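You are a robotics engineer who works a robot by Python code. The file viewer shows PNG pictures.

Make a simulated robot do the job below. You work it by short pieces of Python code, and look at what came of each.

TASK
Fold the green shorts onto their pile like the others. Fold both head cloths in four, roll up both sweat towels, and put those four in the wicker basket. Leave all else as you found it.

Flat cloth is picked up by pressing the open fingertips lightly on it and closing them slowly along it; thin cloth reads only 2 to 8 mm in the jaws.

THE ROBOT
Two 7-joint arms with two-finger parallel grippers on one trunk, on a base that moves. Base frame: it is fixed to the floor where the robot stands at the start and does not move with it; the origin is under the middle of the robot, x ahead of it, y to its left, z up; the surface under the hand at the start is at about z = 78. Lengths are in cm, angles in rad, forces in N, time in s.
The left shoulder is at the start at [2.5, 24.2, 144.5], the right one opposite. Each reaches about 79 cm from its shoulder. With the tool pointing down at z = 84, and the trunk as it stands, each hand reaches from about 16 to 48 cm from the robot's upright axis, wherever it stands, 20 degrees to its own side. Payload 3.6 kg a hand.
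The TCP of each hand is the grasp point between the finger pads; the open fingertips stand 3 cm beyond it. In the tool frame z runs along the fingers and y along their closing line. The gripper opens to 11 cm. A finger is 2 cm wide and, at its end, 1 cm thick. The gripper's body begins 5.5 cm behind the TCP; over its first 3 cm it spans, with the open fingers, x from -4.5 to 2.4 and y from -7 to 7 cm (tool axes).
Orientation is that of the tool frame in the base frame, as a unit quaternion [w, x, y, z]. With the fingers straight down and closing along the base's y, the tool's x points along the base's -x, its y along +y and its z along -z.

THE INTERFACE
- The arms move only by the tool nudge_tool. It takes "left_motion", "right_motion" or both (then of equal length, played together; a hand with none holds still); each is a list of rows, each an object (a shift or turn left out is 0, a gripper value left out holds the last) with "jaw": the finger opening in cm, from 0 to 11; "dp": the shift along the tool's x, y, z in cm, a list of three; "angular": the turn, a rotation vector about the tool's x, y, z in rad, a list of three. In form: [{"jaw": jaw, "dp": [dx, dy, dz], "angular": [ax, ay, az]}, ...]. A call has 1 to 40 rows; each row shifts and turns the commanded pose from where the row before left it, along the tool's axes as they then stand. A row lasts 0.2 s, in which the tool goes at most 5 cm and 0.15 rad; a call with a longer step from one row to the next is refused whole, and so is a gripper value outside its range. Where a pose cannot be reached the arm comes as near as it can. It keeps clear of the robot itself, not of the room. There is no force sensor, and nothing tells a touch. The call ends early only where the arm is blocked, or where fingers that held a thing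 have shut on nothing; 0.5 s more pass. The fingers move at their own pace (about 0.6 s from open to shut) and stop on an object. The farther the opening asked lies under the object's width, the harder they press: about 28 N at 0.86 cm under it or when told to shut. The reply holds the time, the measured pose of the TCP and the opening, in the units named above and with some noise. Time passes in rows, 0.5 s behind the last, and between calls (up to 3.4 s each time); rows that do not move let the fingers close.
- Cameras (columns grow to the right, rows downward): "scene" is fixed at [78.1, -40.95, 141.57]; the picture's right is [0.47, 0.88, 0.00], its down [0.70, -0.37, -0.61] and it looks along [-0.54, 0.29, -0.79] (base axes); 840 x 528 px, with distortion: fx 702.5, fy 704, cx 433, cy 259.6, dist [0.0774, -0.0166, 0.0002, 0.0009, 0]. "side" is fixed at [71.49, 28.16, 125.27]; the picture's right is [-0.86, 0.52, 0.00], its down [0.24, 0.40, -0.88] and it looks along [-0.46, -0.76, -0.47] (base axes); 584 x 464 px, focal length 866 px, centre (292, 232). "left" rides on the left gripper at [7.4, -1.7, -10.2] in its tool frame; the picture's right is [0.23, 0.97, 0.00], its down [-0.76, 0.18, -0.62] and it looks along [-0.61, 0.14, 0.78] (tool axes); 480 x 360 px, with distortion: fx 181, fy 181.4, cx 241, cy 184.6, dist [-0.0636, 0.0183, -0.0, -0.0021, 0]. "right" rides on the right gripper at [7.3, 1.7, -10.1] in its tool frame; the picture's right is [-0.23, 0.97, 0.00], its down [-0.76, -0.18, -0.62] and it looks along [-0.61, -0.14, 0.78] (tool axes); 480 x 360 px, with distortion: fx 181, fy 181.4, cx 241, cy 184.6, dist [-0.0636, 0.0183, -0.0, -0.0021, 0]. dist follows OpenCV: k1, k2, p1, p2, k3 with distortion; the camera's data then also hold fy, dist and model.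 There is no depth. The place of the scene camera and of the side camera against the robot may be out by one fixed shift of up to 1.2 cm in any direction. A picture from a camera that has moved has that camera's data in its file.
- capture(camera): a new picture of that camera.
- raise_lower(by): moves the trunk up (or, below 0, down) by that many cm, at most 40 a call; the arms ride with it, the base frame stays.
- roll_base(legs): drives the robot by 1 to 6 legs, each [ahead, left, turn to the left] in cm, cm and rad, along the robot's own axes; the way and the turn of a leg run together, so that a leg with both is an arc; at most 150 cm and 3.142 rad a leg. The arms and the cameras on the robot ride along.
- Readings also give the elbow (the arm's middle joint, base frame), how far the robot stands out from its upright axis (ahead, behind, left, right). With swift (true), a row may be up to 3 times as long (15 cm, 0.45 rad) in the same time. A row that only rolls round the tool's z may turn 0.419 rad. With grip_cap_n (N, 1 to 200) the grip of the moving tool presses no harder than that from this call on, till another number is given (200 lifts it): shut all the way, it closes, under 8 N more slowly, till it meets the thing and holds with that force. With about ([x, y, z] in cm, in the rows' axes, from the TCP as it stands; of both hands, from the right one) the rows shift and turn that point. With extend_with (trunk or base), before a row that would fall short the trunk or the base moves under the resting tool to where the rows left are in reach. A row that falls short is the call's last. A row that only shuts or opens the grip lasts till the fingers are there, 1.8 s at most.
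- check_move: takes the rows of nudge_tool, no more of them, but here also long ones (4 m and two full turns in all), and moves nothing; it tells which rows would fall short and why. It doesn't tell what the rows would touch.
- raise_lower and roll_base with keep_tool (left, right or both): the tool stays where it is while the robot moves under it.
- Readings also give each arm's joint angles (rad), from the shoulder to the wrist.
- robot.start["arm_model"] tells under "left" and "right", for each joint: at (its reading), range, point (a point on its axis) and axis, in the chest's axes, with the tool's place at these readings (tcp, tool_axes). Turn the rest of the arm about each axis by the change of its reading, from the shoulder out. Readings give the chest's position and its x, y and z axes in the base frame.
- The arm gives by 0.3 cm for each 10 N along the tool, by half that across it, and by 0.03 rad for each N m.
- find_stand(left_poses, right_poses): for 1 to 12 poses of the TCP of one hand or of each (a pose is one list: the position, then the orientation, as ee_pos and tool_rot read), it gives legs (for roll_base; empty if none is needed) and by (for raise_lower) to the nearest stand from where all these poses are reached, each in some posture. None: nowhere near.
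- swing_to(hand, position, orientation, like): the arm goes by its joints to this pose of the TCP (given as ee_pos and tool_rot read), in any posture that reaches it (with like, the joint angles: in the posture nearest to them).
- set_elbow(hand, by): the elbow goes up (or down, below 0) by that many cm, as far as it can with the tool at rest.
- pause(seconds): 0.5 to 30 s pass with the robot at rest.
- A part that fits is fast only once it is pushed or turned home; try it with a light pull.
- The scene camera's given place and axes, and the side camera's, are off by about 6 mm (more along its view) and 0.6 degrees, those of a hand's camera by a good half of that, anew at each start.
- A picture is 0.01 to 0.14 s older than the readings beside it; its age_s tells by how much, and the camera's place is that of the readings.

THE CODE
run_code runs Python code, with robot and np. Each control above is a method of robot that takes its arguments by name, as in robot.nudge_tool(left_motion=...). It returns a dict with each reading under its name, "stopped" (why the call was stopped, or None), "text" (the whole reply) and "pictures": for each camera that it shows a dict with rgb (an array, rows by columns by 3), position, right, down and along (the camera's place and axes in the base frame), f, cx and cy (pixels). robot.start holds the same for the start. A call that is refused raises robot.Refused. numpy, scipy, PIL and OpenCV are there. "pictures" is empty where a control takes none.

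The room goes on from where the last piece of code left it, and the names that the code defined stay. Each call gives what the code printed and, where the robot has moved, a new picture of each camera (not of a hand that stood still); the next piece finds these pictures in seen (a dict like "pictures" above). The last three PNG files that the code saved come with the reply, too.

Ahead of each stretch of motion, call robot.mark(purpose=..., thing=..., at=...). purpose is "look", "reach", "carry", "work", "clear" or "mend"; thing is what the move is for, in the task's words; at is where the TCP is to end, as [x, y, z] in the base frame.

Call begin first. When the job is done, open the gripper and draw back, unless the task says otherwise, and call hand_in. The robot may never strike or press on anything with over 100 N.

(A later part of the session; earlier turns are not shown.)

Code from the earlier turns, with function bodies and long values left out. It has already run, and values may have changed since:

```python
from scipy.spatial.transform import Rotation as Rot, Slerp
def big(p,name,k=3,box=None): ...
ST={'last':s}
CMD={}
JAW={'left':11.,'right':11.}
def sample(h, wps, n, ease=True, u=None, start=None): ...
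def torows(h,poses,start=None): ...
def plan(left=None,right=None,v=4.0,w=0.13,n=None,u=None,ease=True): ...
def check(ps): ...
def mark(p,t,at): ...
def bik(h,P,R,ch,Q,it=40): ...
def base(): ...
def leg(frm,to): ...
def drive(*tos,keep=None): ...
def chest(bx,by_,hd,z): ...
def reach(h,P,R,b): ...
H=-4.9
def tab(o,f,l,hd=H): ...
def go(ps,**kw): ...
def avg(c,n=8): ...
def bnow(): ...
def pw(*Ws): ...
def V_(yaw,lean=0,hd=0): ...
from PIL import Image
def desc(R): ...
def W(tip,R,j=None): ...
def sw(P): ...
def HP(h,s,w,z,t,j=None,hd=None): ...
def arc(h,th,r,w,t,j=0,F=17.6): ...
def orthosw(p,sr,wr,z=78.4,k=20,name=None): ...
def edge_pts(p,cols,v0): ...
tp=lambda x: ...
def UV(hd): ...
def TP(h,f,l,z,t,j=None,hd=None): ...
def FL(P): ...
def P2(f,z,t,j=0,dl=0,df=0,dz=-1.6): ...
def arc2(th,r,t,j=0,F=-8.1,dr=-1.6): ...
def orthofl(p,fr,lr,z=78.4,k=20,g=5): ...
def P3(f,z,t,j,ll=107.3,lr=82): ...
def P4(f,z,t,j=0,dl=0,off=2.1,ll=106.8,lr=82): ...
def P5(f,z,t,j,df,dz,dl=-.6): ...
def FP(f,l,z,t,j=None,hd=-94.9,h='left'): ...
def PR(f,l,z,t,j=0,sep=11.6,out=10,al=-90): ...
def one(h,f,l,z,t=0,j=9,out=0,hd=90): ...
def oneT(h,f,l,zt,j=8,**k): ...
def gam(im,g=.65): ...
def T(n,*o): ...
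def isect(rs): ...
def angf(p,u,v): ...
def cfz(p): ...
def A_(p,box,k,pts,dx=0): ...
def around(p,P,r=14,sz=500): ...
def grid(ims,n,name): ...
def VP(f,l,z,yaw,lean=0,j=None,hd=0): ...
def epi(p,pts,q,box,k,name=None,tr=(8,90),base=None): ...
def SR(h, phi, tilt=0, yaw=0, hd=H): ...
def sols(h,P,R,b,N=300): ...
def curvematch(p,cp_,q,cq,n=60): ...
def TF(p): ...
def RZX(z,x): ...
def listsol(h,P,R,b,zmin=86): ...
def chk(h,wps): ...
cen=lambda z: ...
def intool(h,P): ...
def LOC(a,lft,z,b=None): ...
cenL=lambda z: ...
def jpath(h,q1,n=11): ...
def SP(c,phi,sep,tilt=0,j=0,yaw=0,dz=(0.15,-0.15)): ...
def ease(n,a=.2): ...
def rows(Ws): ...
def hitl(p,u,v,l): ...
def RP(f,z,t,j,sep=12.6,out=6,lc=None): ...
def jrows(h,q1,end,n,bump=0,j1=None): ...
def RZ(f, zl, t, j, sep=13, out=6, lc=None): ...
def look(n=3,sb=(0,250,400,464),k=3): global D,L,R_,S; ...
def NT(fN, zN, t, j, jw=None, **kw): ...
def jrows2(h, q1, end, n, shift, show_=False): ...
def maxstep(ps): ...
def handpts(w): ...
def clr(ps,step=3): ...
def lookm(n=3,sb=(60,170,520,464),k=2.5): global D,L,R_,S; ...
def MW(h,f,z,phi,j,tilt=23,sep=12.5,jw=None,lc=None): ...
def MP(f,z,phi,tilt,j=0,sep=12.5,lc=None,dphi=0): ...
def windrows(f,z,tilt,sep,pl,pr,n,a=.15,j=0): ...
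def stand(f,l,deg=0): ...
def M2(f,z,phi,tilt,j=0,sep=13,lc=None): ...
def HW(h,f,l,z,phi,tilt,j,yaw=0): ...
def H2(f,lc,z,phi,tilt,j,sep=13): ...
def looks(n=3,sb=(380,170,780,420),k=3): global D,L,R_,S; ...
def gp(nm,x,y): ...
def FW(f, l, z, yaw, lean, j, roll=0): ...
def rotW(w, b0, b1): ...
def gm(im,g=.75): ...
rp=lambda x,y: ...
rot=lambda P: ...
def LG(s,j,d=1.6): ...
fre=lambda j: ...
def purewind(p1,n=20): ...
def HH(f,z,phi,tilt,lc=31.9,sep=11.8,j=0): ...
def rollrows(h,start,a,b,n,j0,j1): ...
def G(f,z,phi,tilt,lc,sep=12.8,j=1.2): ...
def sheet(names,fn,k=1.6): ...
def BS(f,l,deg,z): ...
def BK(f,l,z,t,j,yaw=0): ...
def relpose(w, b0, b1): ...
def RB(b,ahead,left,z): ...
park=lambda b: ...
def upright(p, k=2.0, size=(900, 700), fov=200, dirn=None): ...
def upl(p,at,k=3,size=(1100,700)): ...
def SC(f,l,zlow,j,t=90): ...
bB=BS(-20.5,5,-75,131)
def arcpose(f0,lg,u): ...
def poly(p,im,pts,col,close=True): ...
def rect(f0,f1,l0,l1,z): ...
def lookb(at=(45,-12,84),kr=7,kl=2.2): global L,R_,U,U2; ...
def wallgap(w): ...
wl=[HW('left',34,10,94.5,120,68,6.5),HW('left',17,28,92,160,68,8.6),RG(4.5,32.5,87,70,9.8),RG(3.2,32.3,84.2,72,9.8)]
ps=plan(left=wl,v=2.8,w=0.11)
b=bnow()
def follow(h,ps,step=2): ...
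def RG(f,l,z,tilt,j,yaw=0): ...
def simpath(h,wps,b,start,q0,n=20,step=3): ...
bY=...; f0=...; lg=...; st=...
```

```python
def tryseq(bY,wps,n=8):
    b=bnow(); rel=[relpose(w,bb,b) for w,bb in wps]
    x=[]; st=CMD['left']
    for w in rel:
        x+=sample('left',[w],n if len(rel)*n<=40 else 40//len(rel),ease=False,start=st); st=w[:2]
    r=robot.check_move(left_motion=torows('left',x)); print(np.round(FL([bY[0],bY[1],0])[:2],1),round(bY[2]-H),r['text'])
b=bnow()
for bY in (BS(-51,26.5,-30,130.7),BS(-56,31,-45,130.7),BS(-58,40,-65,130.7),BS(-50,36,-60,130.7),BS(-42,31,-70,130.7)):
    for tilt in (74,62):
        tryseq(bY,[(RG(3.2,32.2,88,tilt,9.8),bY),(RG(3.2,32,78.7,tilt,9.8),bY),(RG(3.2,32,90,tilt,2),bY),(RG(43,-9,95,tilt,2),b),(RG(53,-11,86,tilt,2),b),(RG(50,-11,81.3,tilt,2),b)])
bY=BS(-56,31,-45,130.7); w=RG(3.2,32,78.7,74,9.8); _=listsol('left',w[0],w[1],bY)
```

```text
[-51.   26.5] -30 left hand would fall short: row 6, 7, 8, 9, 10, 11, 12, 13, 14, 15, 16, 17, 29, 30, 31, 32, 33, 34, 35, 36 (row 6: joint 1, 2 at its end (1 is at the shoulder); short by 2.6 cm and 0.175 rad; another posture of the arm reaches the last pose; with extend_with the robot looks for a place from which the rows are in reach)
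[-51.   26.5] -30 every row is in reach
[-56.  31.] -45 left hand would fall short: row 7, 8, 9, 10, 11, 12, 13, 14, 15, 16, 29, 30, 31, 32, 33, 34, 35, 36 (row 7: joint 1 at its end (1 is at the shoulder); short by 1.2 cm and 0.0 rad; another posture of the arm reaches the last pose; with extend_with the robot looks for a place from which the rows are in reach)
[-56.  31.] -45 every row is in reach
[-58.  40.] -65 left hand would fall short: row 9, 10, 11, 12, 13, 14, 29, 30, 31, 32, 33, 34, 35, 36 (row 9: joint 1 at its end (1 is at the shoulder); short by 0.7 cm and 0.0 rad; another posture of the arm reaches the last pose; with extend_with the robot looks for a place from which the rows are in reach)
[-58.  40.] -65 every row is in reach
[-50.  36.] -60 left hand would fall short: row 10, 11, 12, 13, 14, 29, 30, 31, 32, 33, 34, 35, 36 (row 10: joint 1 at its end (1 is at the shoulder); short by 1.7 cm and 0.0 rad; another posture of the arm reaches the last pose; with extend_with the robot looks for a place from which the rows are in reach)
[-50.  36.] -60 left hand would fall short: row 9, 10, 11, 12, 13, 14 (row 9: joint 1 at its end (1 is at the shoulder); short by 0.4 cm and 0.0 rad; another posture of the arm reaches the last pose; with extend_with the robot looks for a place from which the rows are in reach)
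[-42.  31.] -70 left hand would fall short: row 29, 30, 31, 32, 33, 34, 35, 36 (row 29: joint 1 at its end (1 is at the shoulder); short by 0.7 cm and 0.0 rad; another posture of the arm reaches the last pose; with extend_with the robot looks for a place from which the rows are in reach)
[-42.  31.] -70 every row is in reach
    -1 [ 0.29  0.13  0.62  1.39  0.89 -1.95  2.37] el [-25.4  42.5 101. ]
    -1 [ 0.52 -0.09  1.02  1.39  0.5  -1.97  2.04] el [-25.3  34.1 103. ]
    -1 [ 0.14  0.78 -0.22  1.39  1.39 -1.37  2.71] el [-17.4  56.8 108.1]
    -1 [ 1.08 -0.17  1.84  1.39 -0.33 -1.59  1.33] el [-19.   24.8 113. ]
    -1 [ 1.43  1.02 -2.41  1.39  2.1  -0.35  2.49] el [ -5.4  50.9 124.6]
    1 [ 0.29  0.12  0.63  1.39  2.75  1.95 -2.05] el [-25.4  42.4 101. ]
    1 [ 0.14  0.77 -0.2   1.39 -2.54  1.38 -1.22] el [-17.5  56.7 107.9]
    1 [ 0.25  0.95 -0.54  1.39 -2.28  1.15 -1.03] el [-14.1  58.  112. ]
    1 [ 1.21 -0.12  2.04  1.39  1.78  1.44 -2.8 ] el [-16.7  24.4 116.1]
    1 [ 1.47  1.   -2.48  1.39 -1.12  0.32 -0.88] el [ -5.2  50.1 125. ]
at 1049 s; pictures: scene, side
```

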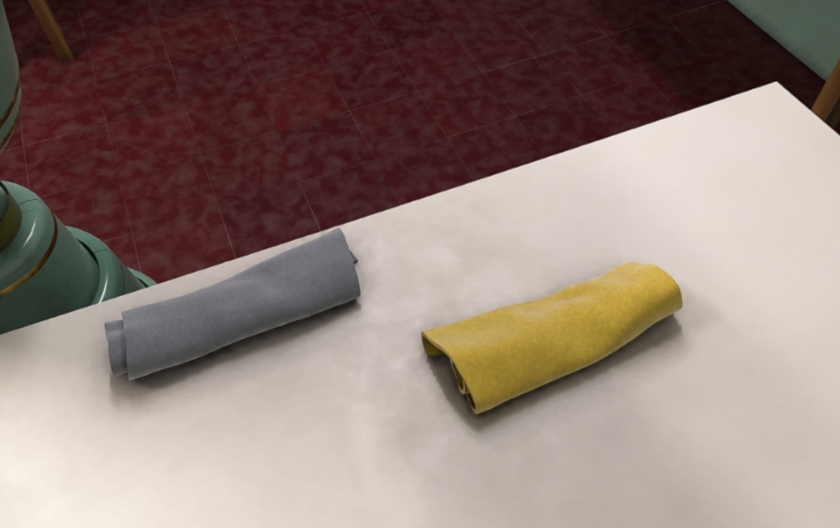

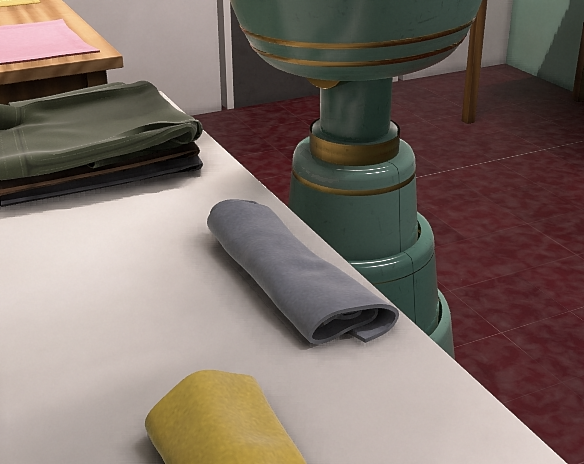

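```python
for bY in (BS(-51,26.5,-30,130.7),BS(-46,27,-45,130.7),BS(-42,31,-70,130.7)):
    for bb in (BS(-20.5,5,-75,130.7),BS(-20.5,1,-66,130.7)):
        for tilt in (69,65):
            print(tilt,round(bb[2]-H),end=' ')
            tryseq(bY,[(RG(3.2,31.2,88,tilt,9.8),bY),(RG(3.2,31,78.9,tilt,9.8),bY),(RG(3.2,31,90,tilt,2),bY),(RG(43,-9,95,tilt,2),bb),(RG(52.5,-12,85,tilt,2),bb),(RG(49.7,-12,81.3,tilt,2),bb)])
for tilt in (69,65): print([wallgap(RG(f,-12,z,tilt,6)) for f,z in ((49.7,81.3),(52.5,84.5),(51,82.5),(41.3,81.3),(41,82))])
```

```text
69 -75 [-51.   26.5] -30 left hand would fall short: row 6, 7, 8, 9, 10, 11, 12, 13, 14, 15, 16, 17, 29, 30, 31, 32, 33, 34, 35, 36 (row 6: joint 1 at its end (1 is at the shoulder); short by 4.3 cm and 0.297 rad; another posture of the arm reaches the last pose; with extend_with the robot looks for a place from which the rows are in reach)
65 -75 [-51.   26.5] -30 left hand would fall short: row 6, 7, 8, 9, 10, 11, 12, 13, 14, 15, 16, 17, 29, 30, 31, 32, 33, 34, 35, 36 (row 6: joint 1 at its end (1 is at the shoulder); short by 4.3 cm and 0.297 rad; another posture of the arm reaches the last pose; with extend_with the robot looks for a place from which the rows are in reach)
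69 -66 [-51.   26.5] -30 left hand would fall short: row 6, 7, 8, 9, 10, 11, 12, 13, 14, 15, 16, 17, 28, 29, 30, 31, 32, 33, 34, 35, 36 (row 6: joint 1 at its end (1 is at the shoulder); short by 4.3 cm and 0.297 rad; another posture of the arm reaches the last pose; with extend_with the robot looks for a place from which the rows are in reach)
65 -66 [-51.   26.5] -30 left hand would fall short: row 6, 7, 8, 9, 10, 11, 12, 13, 14, 15, 16, 17, 28, 29, 30, 31, 32, 33, 34, 35, 36 (row 6: joint 1 at its end (1 is at the shoulder); short by 4.3 cm and 0.297 rad; another posture of the arm reaches the last pose; with extend_with the robot looks for a place from which the rows are in reach)
69 -75 [-46.  27.] -45 left hand would fall short: row 8, 9, 10, 11, 12, 13, 14, 15, 29, 30, 31, 32, 33, 34, 35, 36 (row 8: joint 1 at its end (1 is at the shoulder); short by 0.5 cm and 0.0 rad; another posture of the arm reaches the last pose; with extend_with the robot looks for a place from which the rows are in reach)
65 -75 [-46.  27.] -45 left hand would fall short: row 8, 9, 10, 11, 12, 13, 14, 15 (row 8: joint 1 at its end (1 is at the shoulder); short by 0.6 cm and 0.0 rad; another posture of the arm reaches the last pose; with extend_with the robot looks for a place from which the rows are in reach)
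69 -66 [-46.  27.] -45 left hand would fall short: row 8, 9, 10, 11, 12, 13, 14, 15, 28, 29, 30, 31, 32, 33, 34, 35, 36 (row 8: joint 1 at its end (1 is at the shoulder); short by 0.5 cm and 0.0 rad; another posture of the arm reaches the last pose; with extend_with the robot looks for a place from which the rows are in reach)
65 -66 [-46.  27.] -45 left hand would fall short: row 8, 9, 10, 11, 12, 13, 14, 15, 28, 29, 30, 31, 32, 33, 34, 35, 36 (row 8: joint 1 at its end (1 is at the shoulder); short by 0.6 cm and 0.0 rad; another posture of the arm reaches the last pose; with extend_with the robot looks for a place from which the rows are in reach)
69 -75 [-42.  31.] -70 every row is in reach
65 -75 [-42.  31.] -70 every row is in reach
69 -66 [-42.  31.] -70 left hand would fall short: row 28, 29, 30, 31, 32, 33, 34, 35, 36 (row 28: joint 1 at its end (1 is at the shoulder); short by 0.4 cm and 0.0 rad; another posture of the arm reaches the last pose; with extend_with the robot looks for a place from which the rows are in reach)
65 -66 [-42.  31.] -70 left hand would fall short: row 28, 29, 30, 31, 32, 33, 34, 35, 36 (row 28: joint 1 at its end (1 is at the shoulder); short by 0.7 cm and 0.0 rad; another posture of the arm reaches the last pose; with extend_with the robot looks for a place from which the rows are in reach)
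[1.4, 1.1, 0.2, 1.4, 1.2]
[1.4, 1.0, 0.2, 1.4, 1.2]
at 1049 s; pictures: scene, side
```

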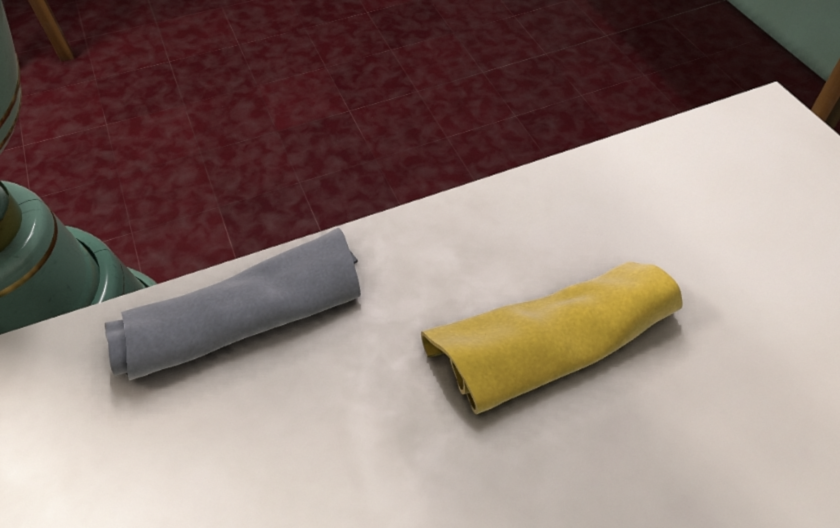

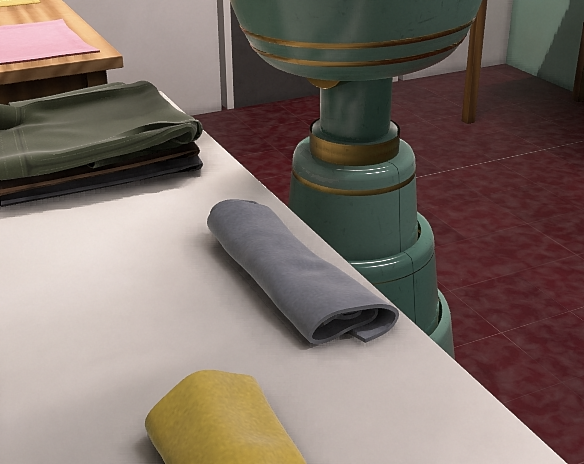

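```python
mark('reach','grey sweat towel',RG(3.2,31,78.9,66,9.8)[0])
r=drive(stand(-42,31,-70))
wl=[HW('left',10,30,91,35,66,8.5),RG(3.9,32,86.6,66,9.7),RG(3.2,32,84.4,66,9.8)]
ps=plan(left=wl,v=2.4,w=0.11); print(len(ps['left']),maxstep(ps))
r=go(ps)
S=avg('scene',3); D=avg('side',3); L=avg('left',3)
big(D,'b.png',2.6,(100,60,460,400))
```

```text
t 1051.5 stopped None base [-14.03, -38.26, -1.311] chest [-12.91, -40.2, 130.74] trunk [-42.1, 34.2] out [44.0, 29.0, 71.0, 49.0]
  left [ 50.99 -46.63  96.44] err [0. 0. 0.] 0.0 jaw 4.86 q [0.161, 1.909, -1.192, 1.726, -0.223, 0.314, -0.054] el [40.2, -27.99, 138.5]
  right [ -0.56 -74.12 112.63] err [0. 0. 0.] 0.0 jaw 4.84 q [1.051, 0.693, -1.342, 1.984, -1.213, 0.471, -1.093] el [-47.1, -74.22, 117.0]
19 {'left': (np.float64(1.7), np.float64(0.105))}
every row is in reach
t 1055.8 stopped None base [-14.02, -38.27, -1.311] chest [-12.95, -40.16, 130.74] trunk [-42.1, 34.2] out [44.0, 29.0, 62.0, 49.0]
  left [ 31.79 -39.34  87.45] err [-0.04 -0.01  0.07] 0.008 jaw 9.66 q [0.368, 1.716, -1.791, 2.143, -0.737, -0.466, -1.033] el [40.8, -26.42, 132.1]
  right [ -0.59 -74.1  112.65] err [-0.03  0.02  0.02] 0.002 jaw 4.84 q [1.051, 0.693, -1.342, 1.984, -1.213, 0.471, -1.093] el [-47.1, -74.22, 117.0]
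at 1056 s; pictures: scene, right, left, side, b.png
```

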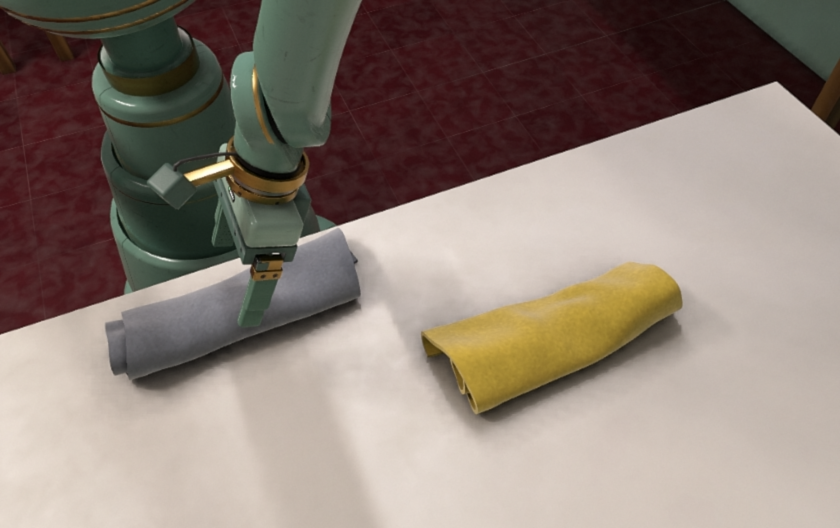

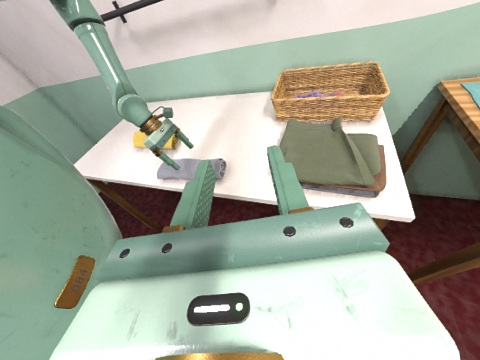

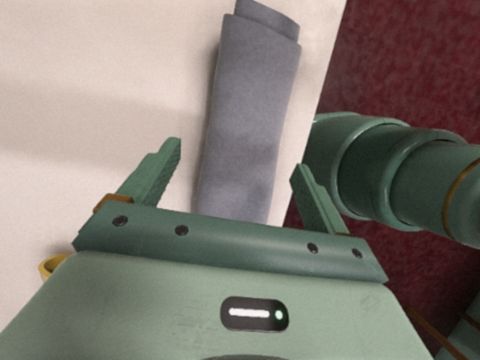

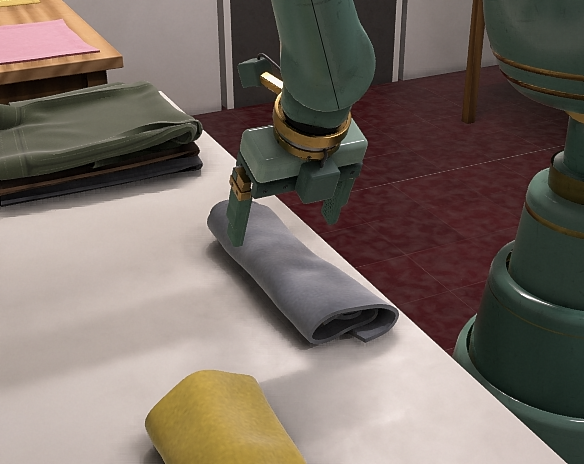

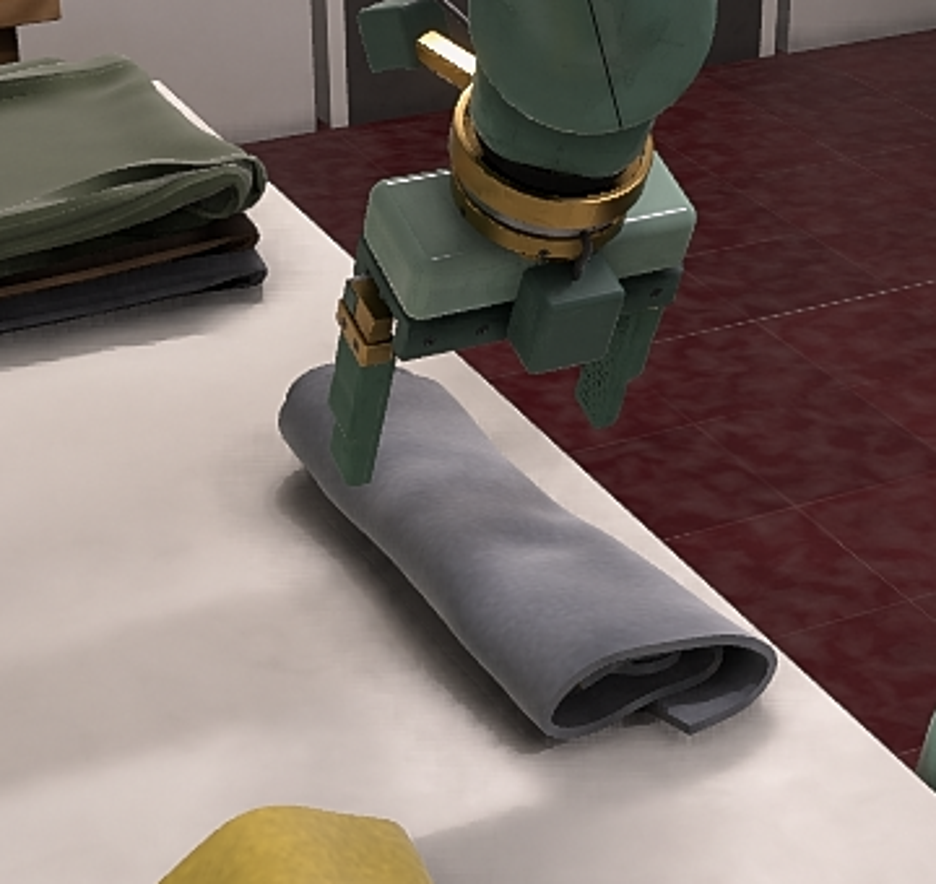

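```python
p0=plan(left=[RG(3.2,31.1,78.85,66,9.8)],v=1.3)
js=np.r_[np.linspace(9.8,1.4,10)[1:],1.1,1.1]
p0['left']+=[RG(3.2,31.1,78.85+0.1*min(1,i/8),66,j) for i,j in enumerate(js)]
mark('reach','grey sweat towel',p0['left'][-1][0])
r=go(p0)
S=avg('scene',3); D=avg('side',3); L=avg('left',3); R_=avg('right',4)
big(D,'b.png',2.8,(140,100,460,380))
U2=upl(R_,(3,32,82),8,(900,600)); Image.fromarray(U2['rgb']).save('c.png')
```

```text
every row is in reach
t 1060.8 stopped None base [-14.02, -38.27, -1.311] chest [-12.96, -40.17, 130.76] trunk [-42.1, 34.2] out [44.0, 29.0, 62.0, 49.0]
  left [ 31.71 -40.27  82.07] err [-0.04 -0.04  0.14] 0.003 jaw 2.03 q [0.358, 1.536, -1.789, 1.974, -0.719, -0.492, -1.005] el [41.01, -28.11, 126.68]
  right [ -0.61 -74.09 112.65] err [-0.05  0.03  0.02] 0.002 jaw 4.84 q [1.049, 0.693, -1.342, 1.984, -1.213, 0.471, -1.093] el [-47.1, -74.22, 117.0]
at 1061 s; pictures: scene, left, side, b.png, c.png
```

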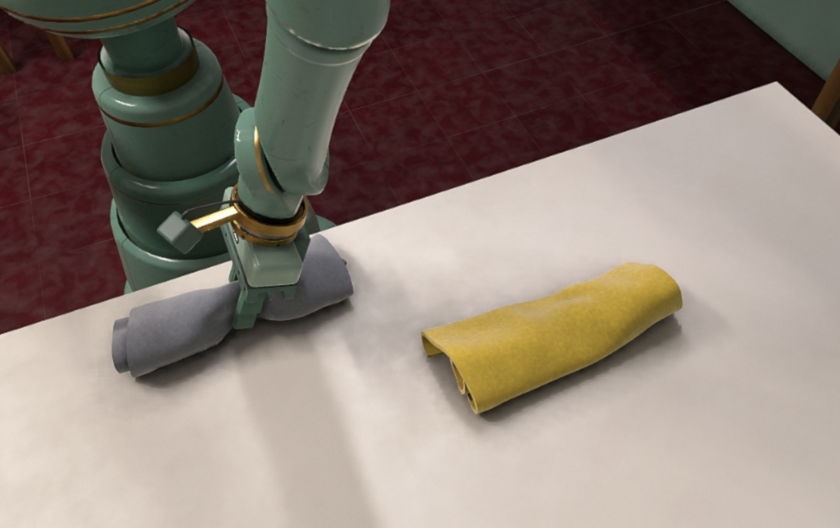

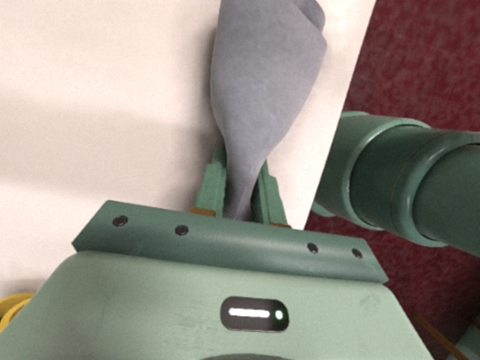

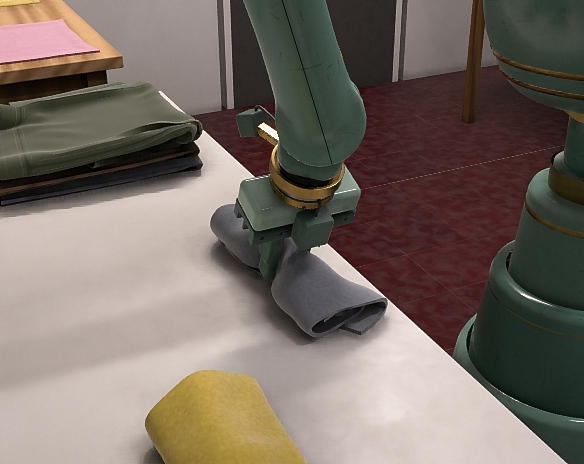

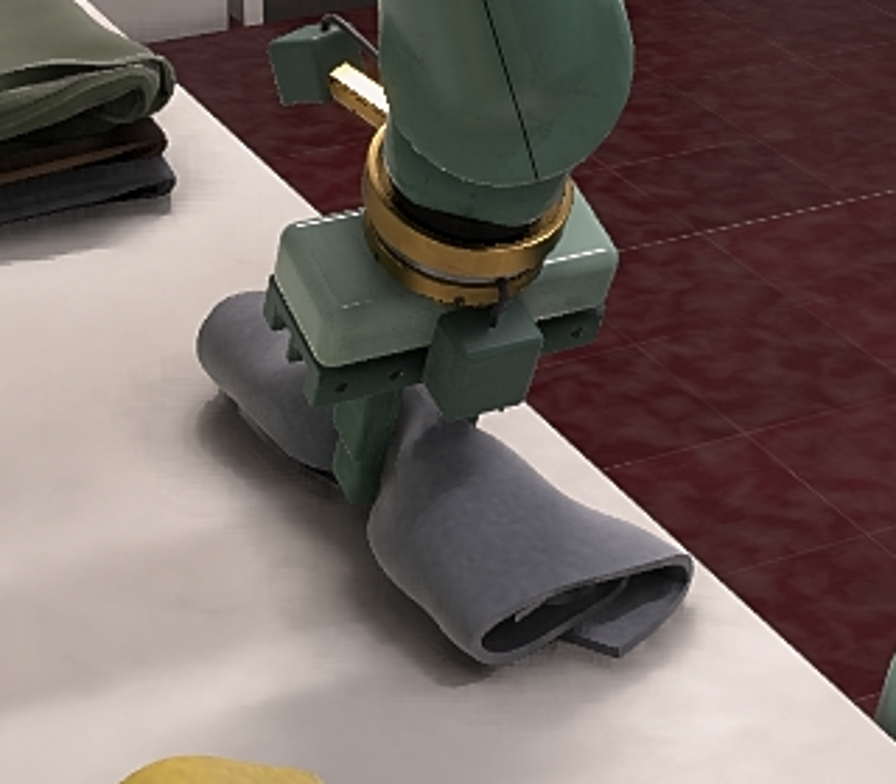

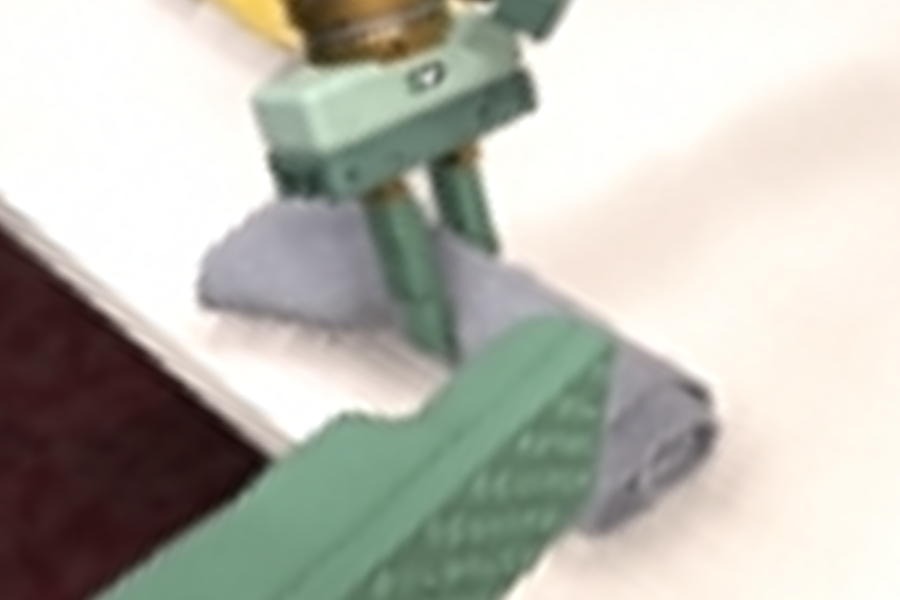

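```python
wl=[RG(3.3,31.1,83,66,1.1),RG(6,30.5,90,66,1.1),RG(11,29,94,66,1.1)]
ps=plan(left=wl,v=1.6,w=0.1); print(len(ps['left']),maxstep(ps))
mark('carry','grey sweat towel',wl[-1][0])
r=go(ps)
S=avg('scene',3); D=avg('side',3); L=avg('left',3); R_=avg('right',4)
big(D,'b.png',3,(60,0,400,300))
U2=upl(R_,(11,29,95),7,(1000,600)); Image.fromarray(U2['rgb']).save('c.png')
```

```text
15 {'left': (np.float64(1.53), np.float64(0.0))}
every row is in reach
t 1064.1 stopped None base [-14.02, -38.27, -1.311] chest [-12.91, -40.18, 130.75] trunk [-42.1, 34.2] out [44.0, 29.0, 60.0, 49.0]
  left [ 39.29 -42.99  97.05] err [-0.05 -0.    0.07] 0.005 jaw 2.02 q [0.443, 2.028, -1.548, 2.168, -0.709, 0.007, -1.175] el [38.0, -24.09, 141.1]
  right [ -0.57 -74.09 112.64] err [-0.01  0.03  0.01] 0.0 jaw 4.84 q [1.051, 0.693, -1.342, 1.984, -1.213, 0.471, -1.093] el [-47.1, -74.22, 117.0]
at 1064 s; pictures: scene, left, side, b.png, c.png
```

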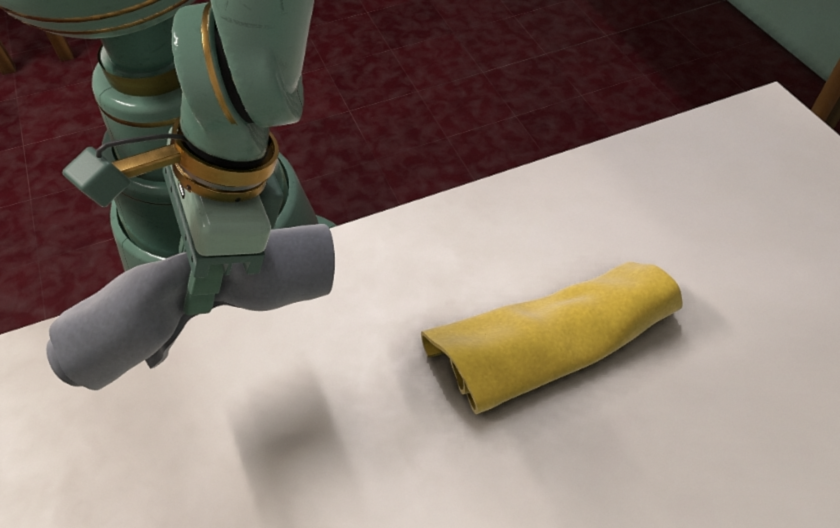

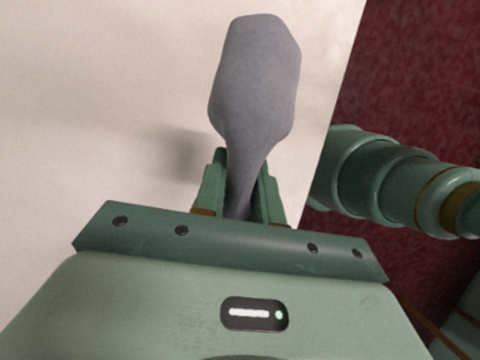

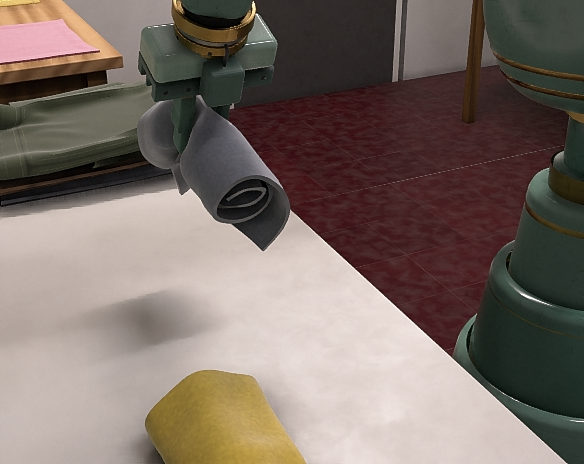

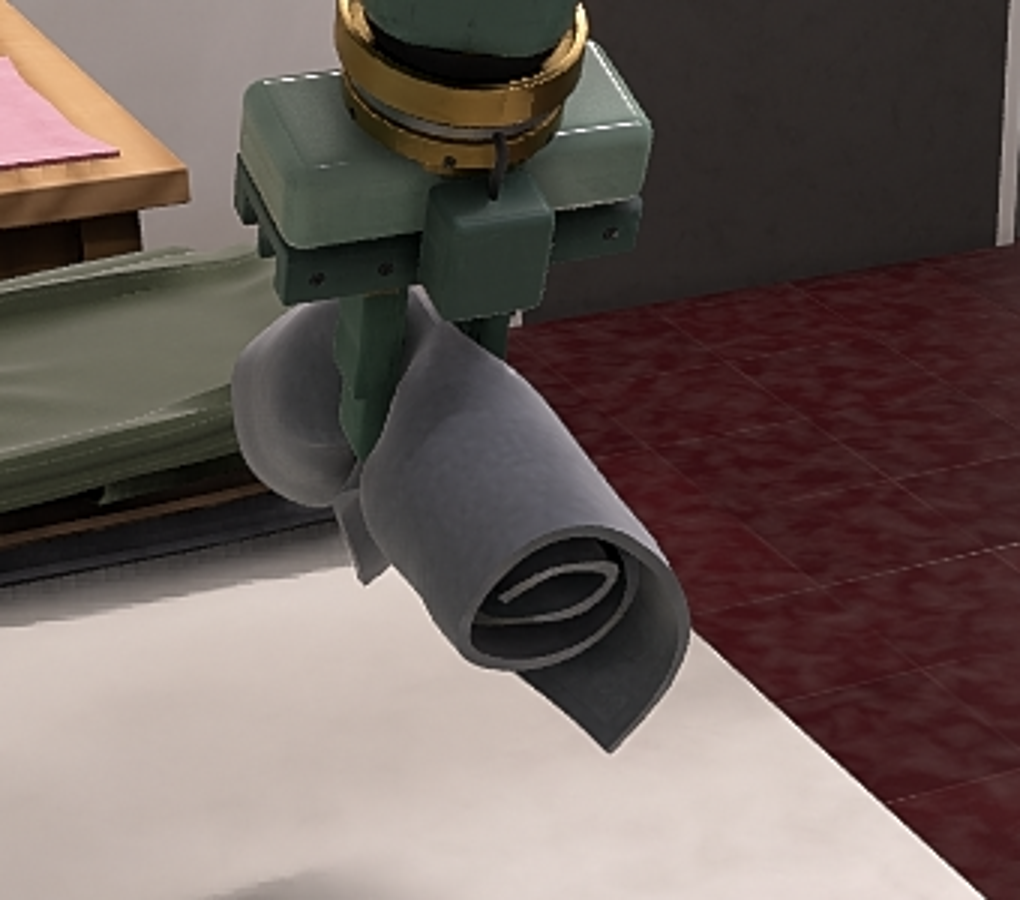

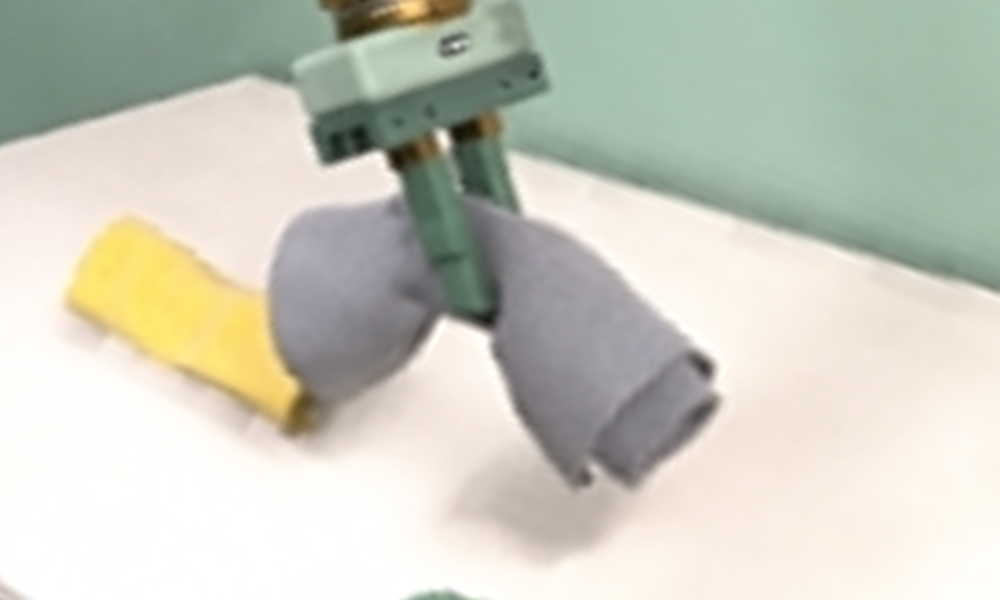

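```python
print(FL(tp((*CMD['left'],0))))
T('right flap corner',(S,152,368),(D,60+366/3,583/3))
T('left flap corner',(D,60+611/3,752/3),(U2,330,400))
T('left end top',(D,60+590/3,528/3),(S,333,240))
T('right end front',(S,75,386),(U2,718,400))
```

```text
[11.  29.  94.2]
right flap corner [11.  23.6 86.4] [0.06 0.06]
left flap corner [ 8.7 39.  86.9] [0.32 0.32]
left end top [10.4 41.6 95.4] [0.46 0.46]
right end front [14.2 19.1 92. ] [0.08 0.08]
at 1064 s; pictures: none, as the robot has not moved
```

```python
def raildist(el,w):
    wr=w[0]+w[1].apply([0,0,-19.5]); pts=np.vstack([np.linspace(el,wr,15),np.linspace(wr,w[0],8)]); F=np.array([FL(x) for x in pts])
    return round(float(np.sqrt((F[:,0]-51)**2+(F[:,2]-123.5)**2+np.maximum(0,0-F[:,1])**2).min()),1)
b=bnow(); hov=RG(40,-9,99,66,1.1); w=relpose(hov,bB,b); print(FL(tp(w)))
ps=plan(left=[w],v=2.0,w=0.08); print(len(ps['left']),maxstep(ps))
mark('carry','grey sweat towel',hov[0])
r=go(ps)
el=np.array(r['left_elbow']); f0=base(); t1=np.array([bB[0],bB[1],np.radians(bB[2])]); lg=leg(f0,t1)
ds=[]
for u in np.linspace(0,1,5):
    bb=arcpose(f0,lg,u); ww=relpose(w,bnow(),bb); e2=relpose((el,Rot.identity(),0),bnow(),bb)[0]; ds.append(raildist(e2,ww)); print(FL(tp(ww)),FL(e2),ds[-1])
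assert min(ds)>10
r=drive(stand(-20.5,5,-75))
print(FL(tp((*CMD['left'],0))),FL(r['left_elbow']))
L=avg('left',4); R_=avg('right',4)
U=upl(R_,(45,-9,92),5.5,(1100,800)); Image.fromarray(U['rgb']).save('a.png')
```

```text
[18.9 21.5 99.2]
8 {'left': (np.float64(1.98), np.float64(0.014))}
every row is in reach
t 1066.4 stopped None base [-14.03, -38.27, -1.311] chest [-12.92, -40.18, 130.75] trunk [-42.1, 34.2] out [44.0, 29.0, 62.0, 49.0]
  left [ 46.47 -51.18 102.02] err [ 0.02 -0.05  0.04] 0.004 jaw 1.95 q [0.113, 2.065, -1.012, 1.969, -0.668, 0.248, -1.012] el [38.7, -28.99, 143.3]
  right [ -0.58 -74.1  112.64] err [-0.02  0.02  0.01] 0.002 jaw 4.84 q [1.051, 0.693, -1.342, 1.984, -1.213, 0.471, -1.093] el [-47.1, -74.22, 117.0]
[18.9 21.5 99.2] [  9.2  44.2 143.3] 33.1
[24.4 14.  99.2] [ 15.2  36.9 143.3] 27.5
[29.8  6.5 99.2] [ 21.   29.5 143.3] 21.9
[35.  -1.2 99.1] [ 26.7  22.  143.3] 16.6
[40.  -9.  99.2] [ 32.2  14.4 143.3] 11.6
t 1070.5 stopped None base [6.38, -64.91, -1.387] chest [6.92, -67.53, 130.75] trunk [-42.1, 34.2] out [44.0, 31.0, 62.0, 49.0]
  left [ 65.18 -83.41 102.01] err [0. 0. 0.] 0.0 jaw 1.95 q [0.11, 2.068, -1.012, 1.972, -0.665, 0.239, -1.004] el [59.29, -60.79, 143.42]
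  right [  16.38 -102.37  112.63] err [0. 0. 0.] 0.0 jaw 4.84 q [1.049, 0.693, -1.342, 1.984, -1.213, 0.471, -1.093] el [-29.99, -98.6, 117.01]
[40.2 -9.  99.2] [ 32.4  14.2 143.4]
at 1071 s; pictures: scene, right, left, side, a.png
```

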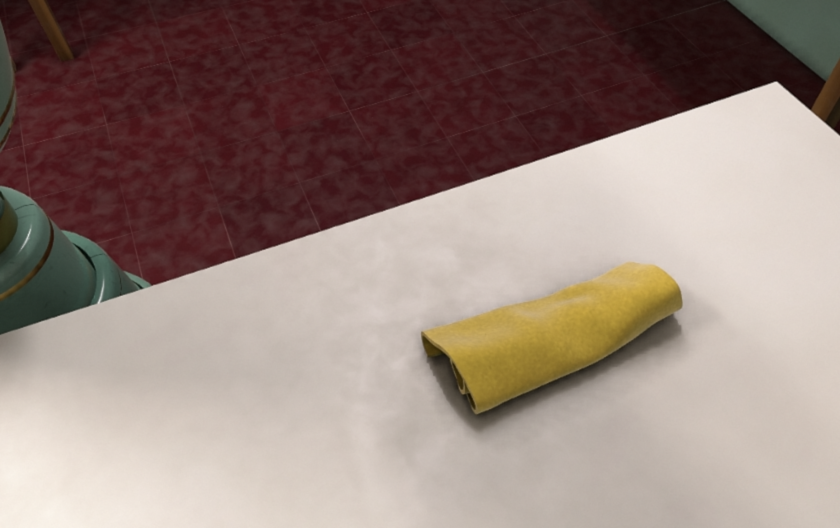

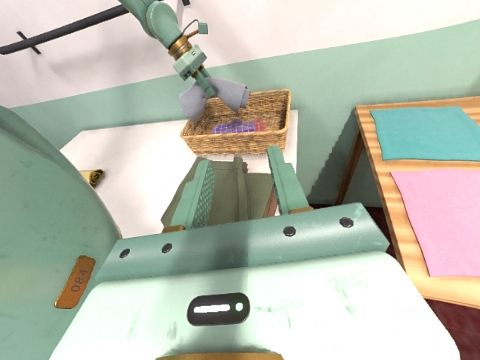

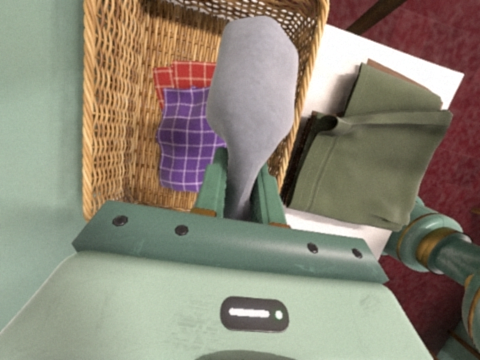

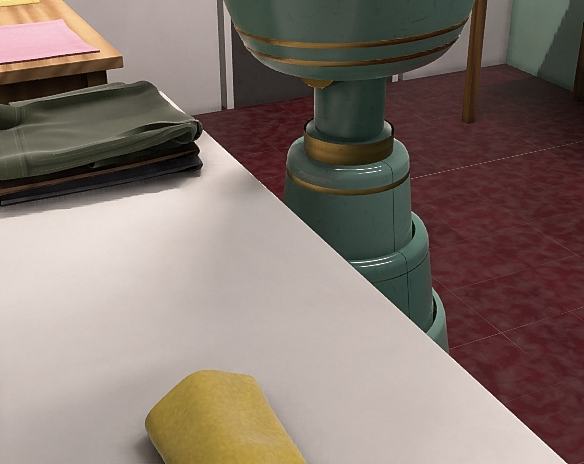

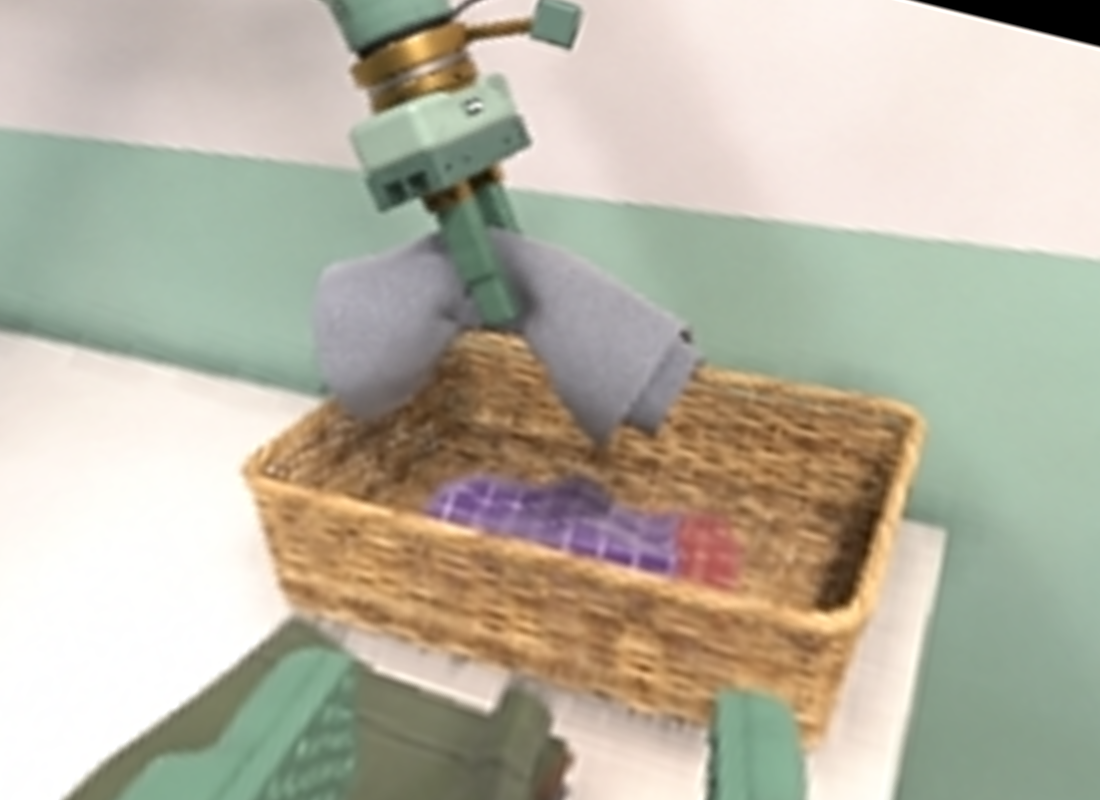

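```python
Ltop=L
Image.fromarray(orthofl(L,(-8,34),(-38,10),z=83.5,k=22)).save('c.png')
wl=[RG(43.3,-11.6,93.3,66,1.1),RG(47,-12.3,88.8,66,1.1),RG(46.8,-12.3,87.6,66,1.1),RG(44,-12.3,85.2,66,1.1),RG(41.8,-12.3,83.2,66,1.1)]
ps=plan(left=wl,v=1.4,w=0.06); print(len(ps['left']),maxstep(ps),[wallgap(w) for w in ps['left']])
b=bnow(); ch=chest(b[0],b[1],np.radians(b[2]),b[3]); Q=np.array([ST['last']['left_joint angles']]); ds=[]
for w in ps['left']:
    Q,e,pts=bik('left',w[0],w[1],ch,Q,it=12); ds.append(raildist(pts[0,3],w))
print(ds); assert min(ds)>10
mark('carry','grey sweat towel',wl[-1][0])
r=go(ps); print(FL(r['left_elbow']))
lookb((42,-20,82),kl=2.0)
```

```text
20 {'left': (np.float64(1.31), np.float64(0.001))} [11.3, 10.9, 10.4, 10.0, 9.8, 9.7, 9.8, 10.2, 10.2, 9.6, 8.5, 7.4, 6.6, 6.3, 6.4, 5.1, 3.9, 2.9, 2.3, 2.0]
[11.4, 11.4, 11.2, 11.0, 10.9, 10.7, 10.6, 10.3, 10.0, 9.9, 10.0, 10.4, 11.3, 12.1, 12.7, 13.4, 14.1, 14.7, 15.0, 15.1]
Traceback (most recent call last):
  File "code399", line 8, in <module>
    print(ds); assert min(ds)>10
                      ^^^^^^^^^^
AssertionError
at 1071 s; pictures: c.png
```

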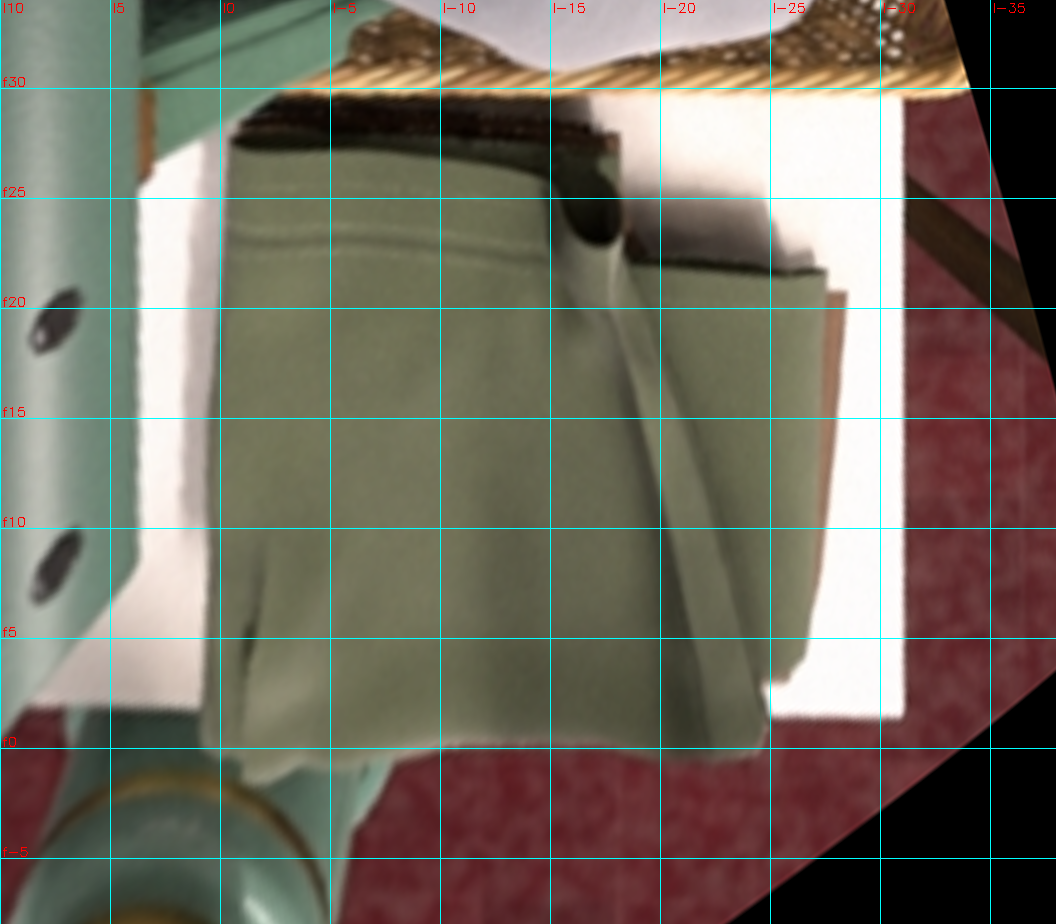

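```python
def RH(f,l,z,phi,j,tilt=66): return HW('left',f,l,z,phi,tilt,j)
wl=[RH(43.3,-11.6,93.3,-4,1.1),RH(47.2,-12.3,88.8,-9,1.1),RH(47,-12.3,87.6,-9,1.1),RH(44.2,-12.3,85.2,-4,1.1),RH(41.8,-12.3,83.2,0,1.1)]
ps=plan(left=wl,v=1.4,w=0.06); print(len(ps['left']),maxstep(ps),[wallgap(w) for w in ps['left']])
def railpath(ps):
    b=bnow(); ch=chest(b[0],b[1],np.radians(b[2]),b[3]); Q=np.array([ST['last']['left_joint angles']]); ds=[]
    for w in ps['left']:
        Q,e,pts=bik('left',w[0],w[1],ch,Q,it=12); ds.append(raildist(pts[0,3],w))
    return ds
print(FL(ps['left'][10][0]+ps['left'][10][1].apply([0,0,-19.5])))
ds=railpath(ps); print(ds); assert min(ds)>10.8
mark('carry','grey sweat towel',wl[-1][0])
r=go(ps); print(FL(r['left_elbow']))
lookb((42,-20,82),kl=2.0)
```

```text
20 {'left': (np.float64(1.34), np.float64(0.028))} [11.3, 10.8, 10.4, 10.0, 9.8, 9.8, 9.9, 10.3, 10.3, 9.5, 8.3, 7.3, 6.4, 6.1, 6.4, 5.4, 4.1, 2.9, 2.3, 2.0]
[ 46.9  -3.1 110.7]
[11.4, 11.4, 11.3, 11.0, 10.9, 10.7, 10.5, 10.2, 10.0, 9.8, 9.9, 10.4, 11.2, 12.0, 12.7, 13.4, 14.0, 14.5, 14.9, 15.0]
Traceback (most recent call last):
  File "code400", line 10, in <module>
    ds=railpath(ps); print(ds); assert min(ds)>10.8
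                                       ^^^^^^^^^^^^
AssertionError
at 1071 s; pictures: none, as the robot has not moved
```

```python
EL=np.r_[tab([0,0],0,1),0]
def RH(f,l,z,a,j,tilt=66):
    R=Rot.from_rotvec(EL*np.radians(a))*SR('left',0,tilt)   # a>0: wrist leans away from the robot
    return W(TF([f,l,z+.15]),R,j)
wl=[RH(43.5,-11.6,93.3,-5,1.1),RH(47.4,-12.3,88.8,-9,1.1),RH(47.2,-12.3,87.6,-9,1.1),RH(44.3,-12.3,85.2,-4,1.1),RH(41.8,-12.3,83.2,0,1.1)]
ps=plan(left=wl,v=1.4,w=0.06); print(len(ps['left']),maxstep(ps),[wallgap(w) for w in ps['left']])
print(FL(ps['left'][10][0]+ps['left'][10][1].apply([0,0,-19.5])))
ds=railpath(ps); print(ds); assert min(ds)>10.8
mark('carry','grey sweat towel',wl[-1][0])
r=go(ps); print(FL(r['left_elbow']))
lookb((42,-20,82),kl=2.0)
```

```text
20 {'left': (np.float64(1.31), np.float64(0.029))} [11.3, 10.9, 10.4, 10.0, 9.8, 9.8, 10.0, 9.8, 9.3, 9.0, 8.8, 8.4, 7.6, 6.8, 5.8, 4.7, 3.7, 2.7, 2.3, 2.0]
[ 44.1  -3.1 110.5]
[11.4, 11.5, 11.6, 11.7, 11.7, 11.6, 11.5, 11.4, 11.1, 10.9, 10.8, 11.0, 11.5, 11.8, 12.2, 12.6, 13.0, 13.2, 13.3, 13.3]
Traceback (most recent call last):
  File "code401", line 8, in <module>
    ds=railpath(ps); print(ds); assert min(ds)>10.8
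                                       ^^^^^^^^^^^^
AssertionError
at 1071 s; pictures: none, as the robot has not moved
```

```python
mark('carry','grey sweat towel',wl[-1][0])
r=go(ps); print(FL(r['left_elbow']))
lookb((42,-20,82),kl=2.0)
```

```text
every row is in reach
t 1075.5 stopped None base [6.37, -64.9, -1.387] chest [6.87, -67.5, 130.74] trunk [-42.1, 34.2] out [44.0, 31.0, 63.0, 49.0]
  left [ 66.47 -86.77  86.26] err [-0.03 -0.    0.08] 0.005 jaw 1.79 q [-0.161, 1.468, -0.62, 1.541, -1.517, 0.384, -0.557] el [61.61, -60.7, 125.41]
  right [  16.33 -102.35  112.64] err [-0.05  0.02  0.01] 0.003 jaw 4.84 q [1.051, 0.693, -1.342, 1.984, -1.213, 0.471, -1.093] el [-29.99, -98.6, 117.01]
[ 34.7  14.5 125.4]
at 1076 s; pictures: scene, left, side, a.png, b.png
```

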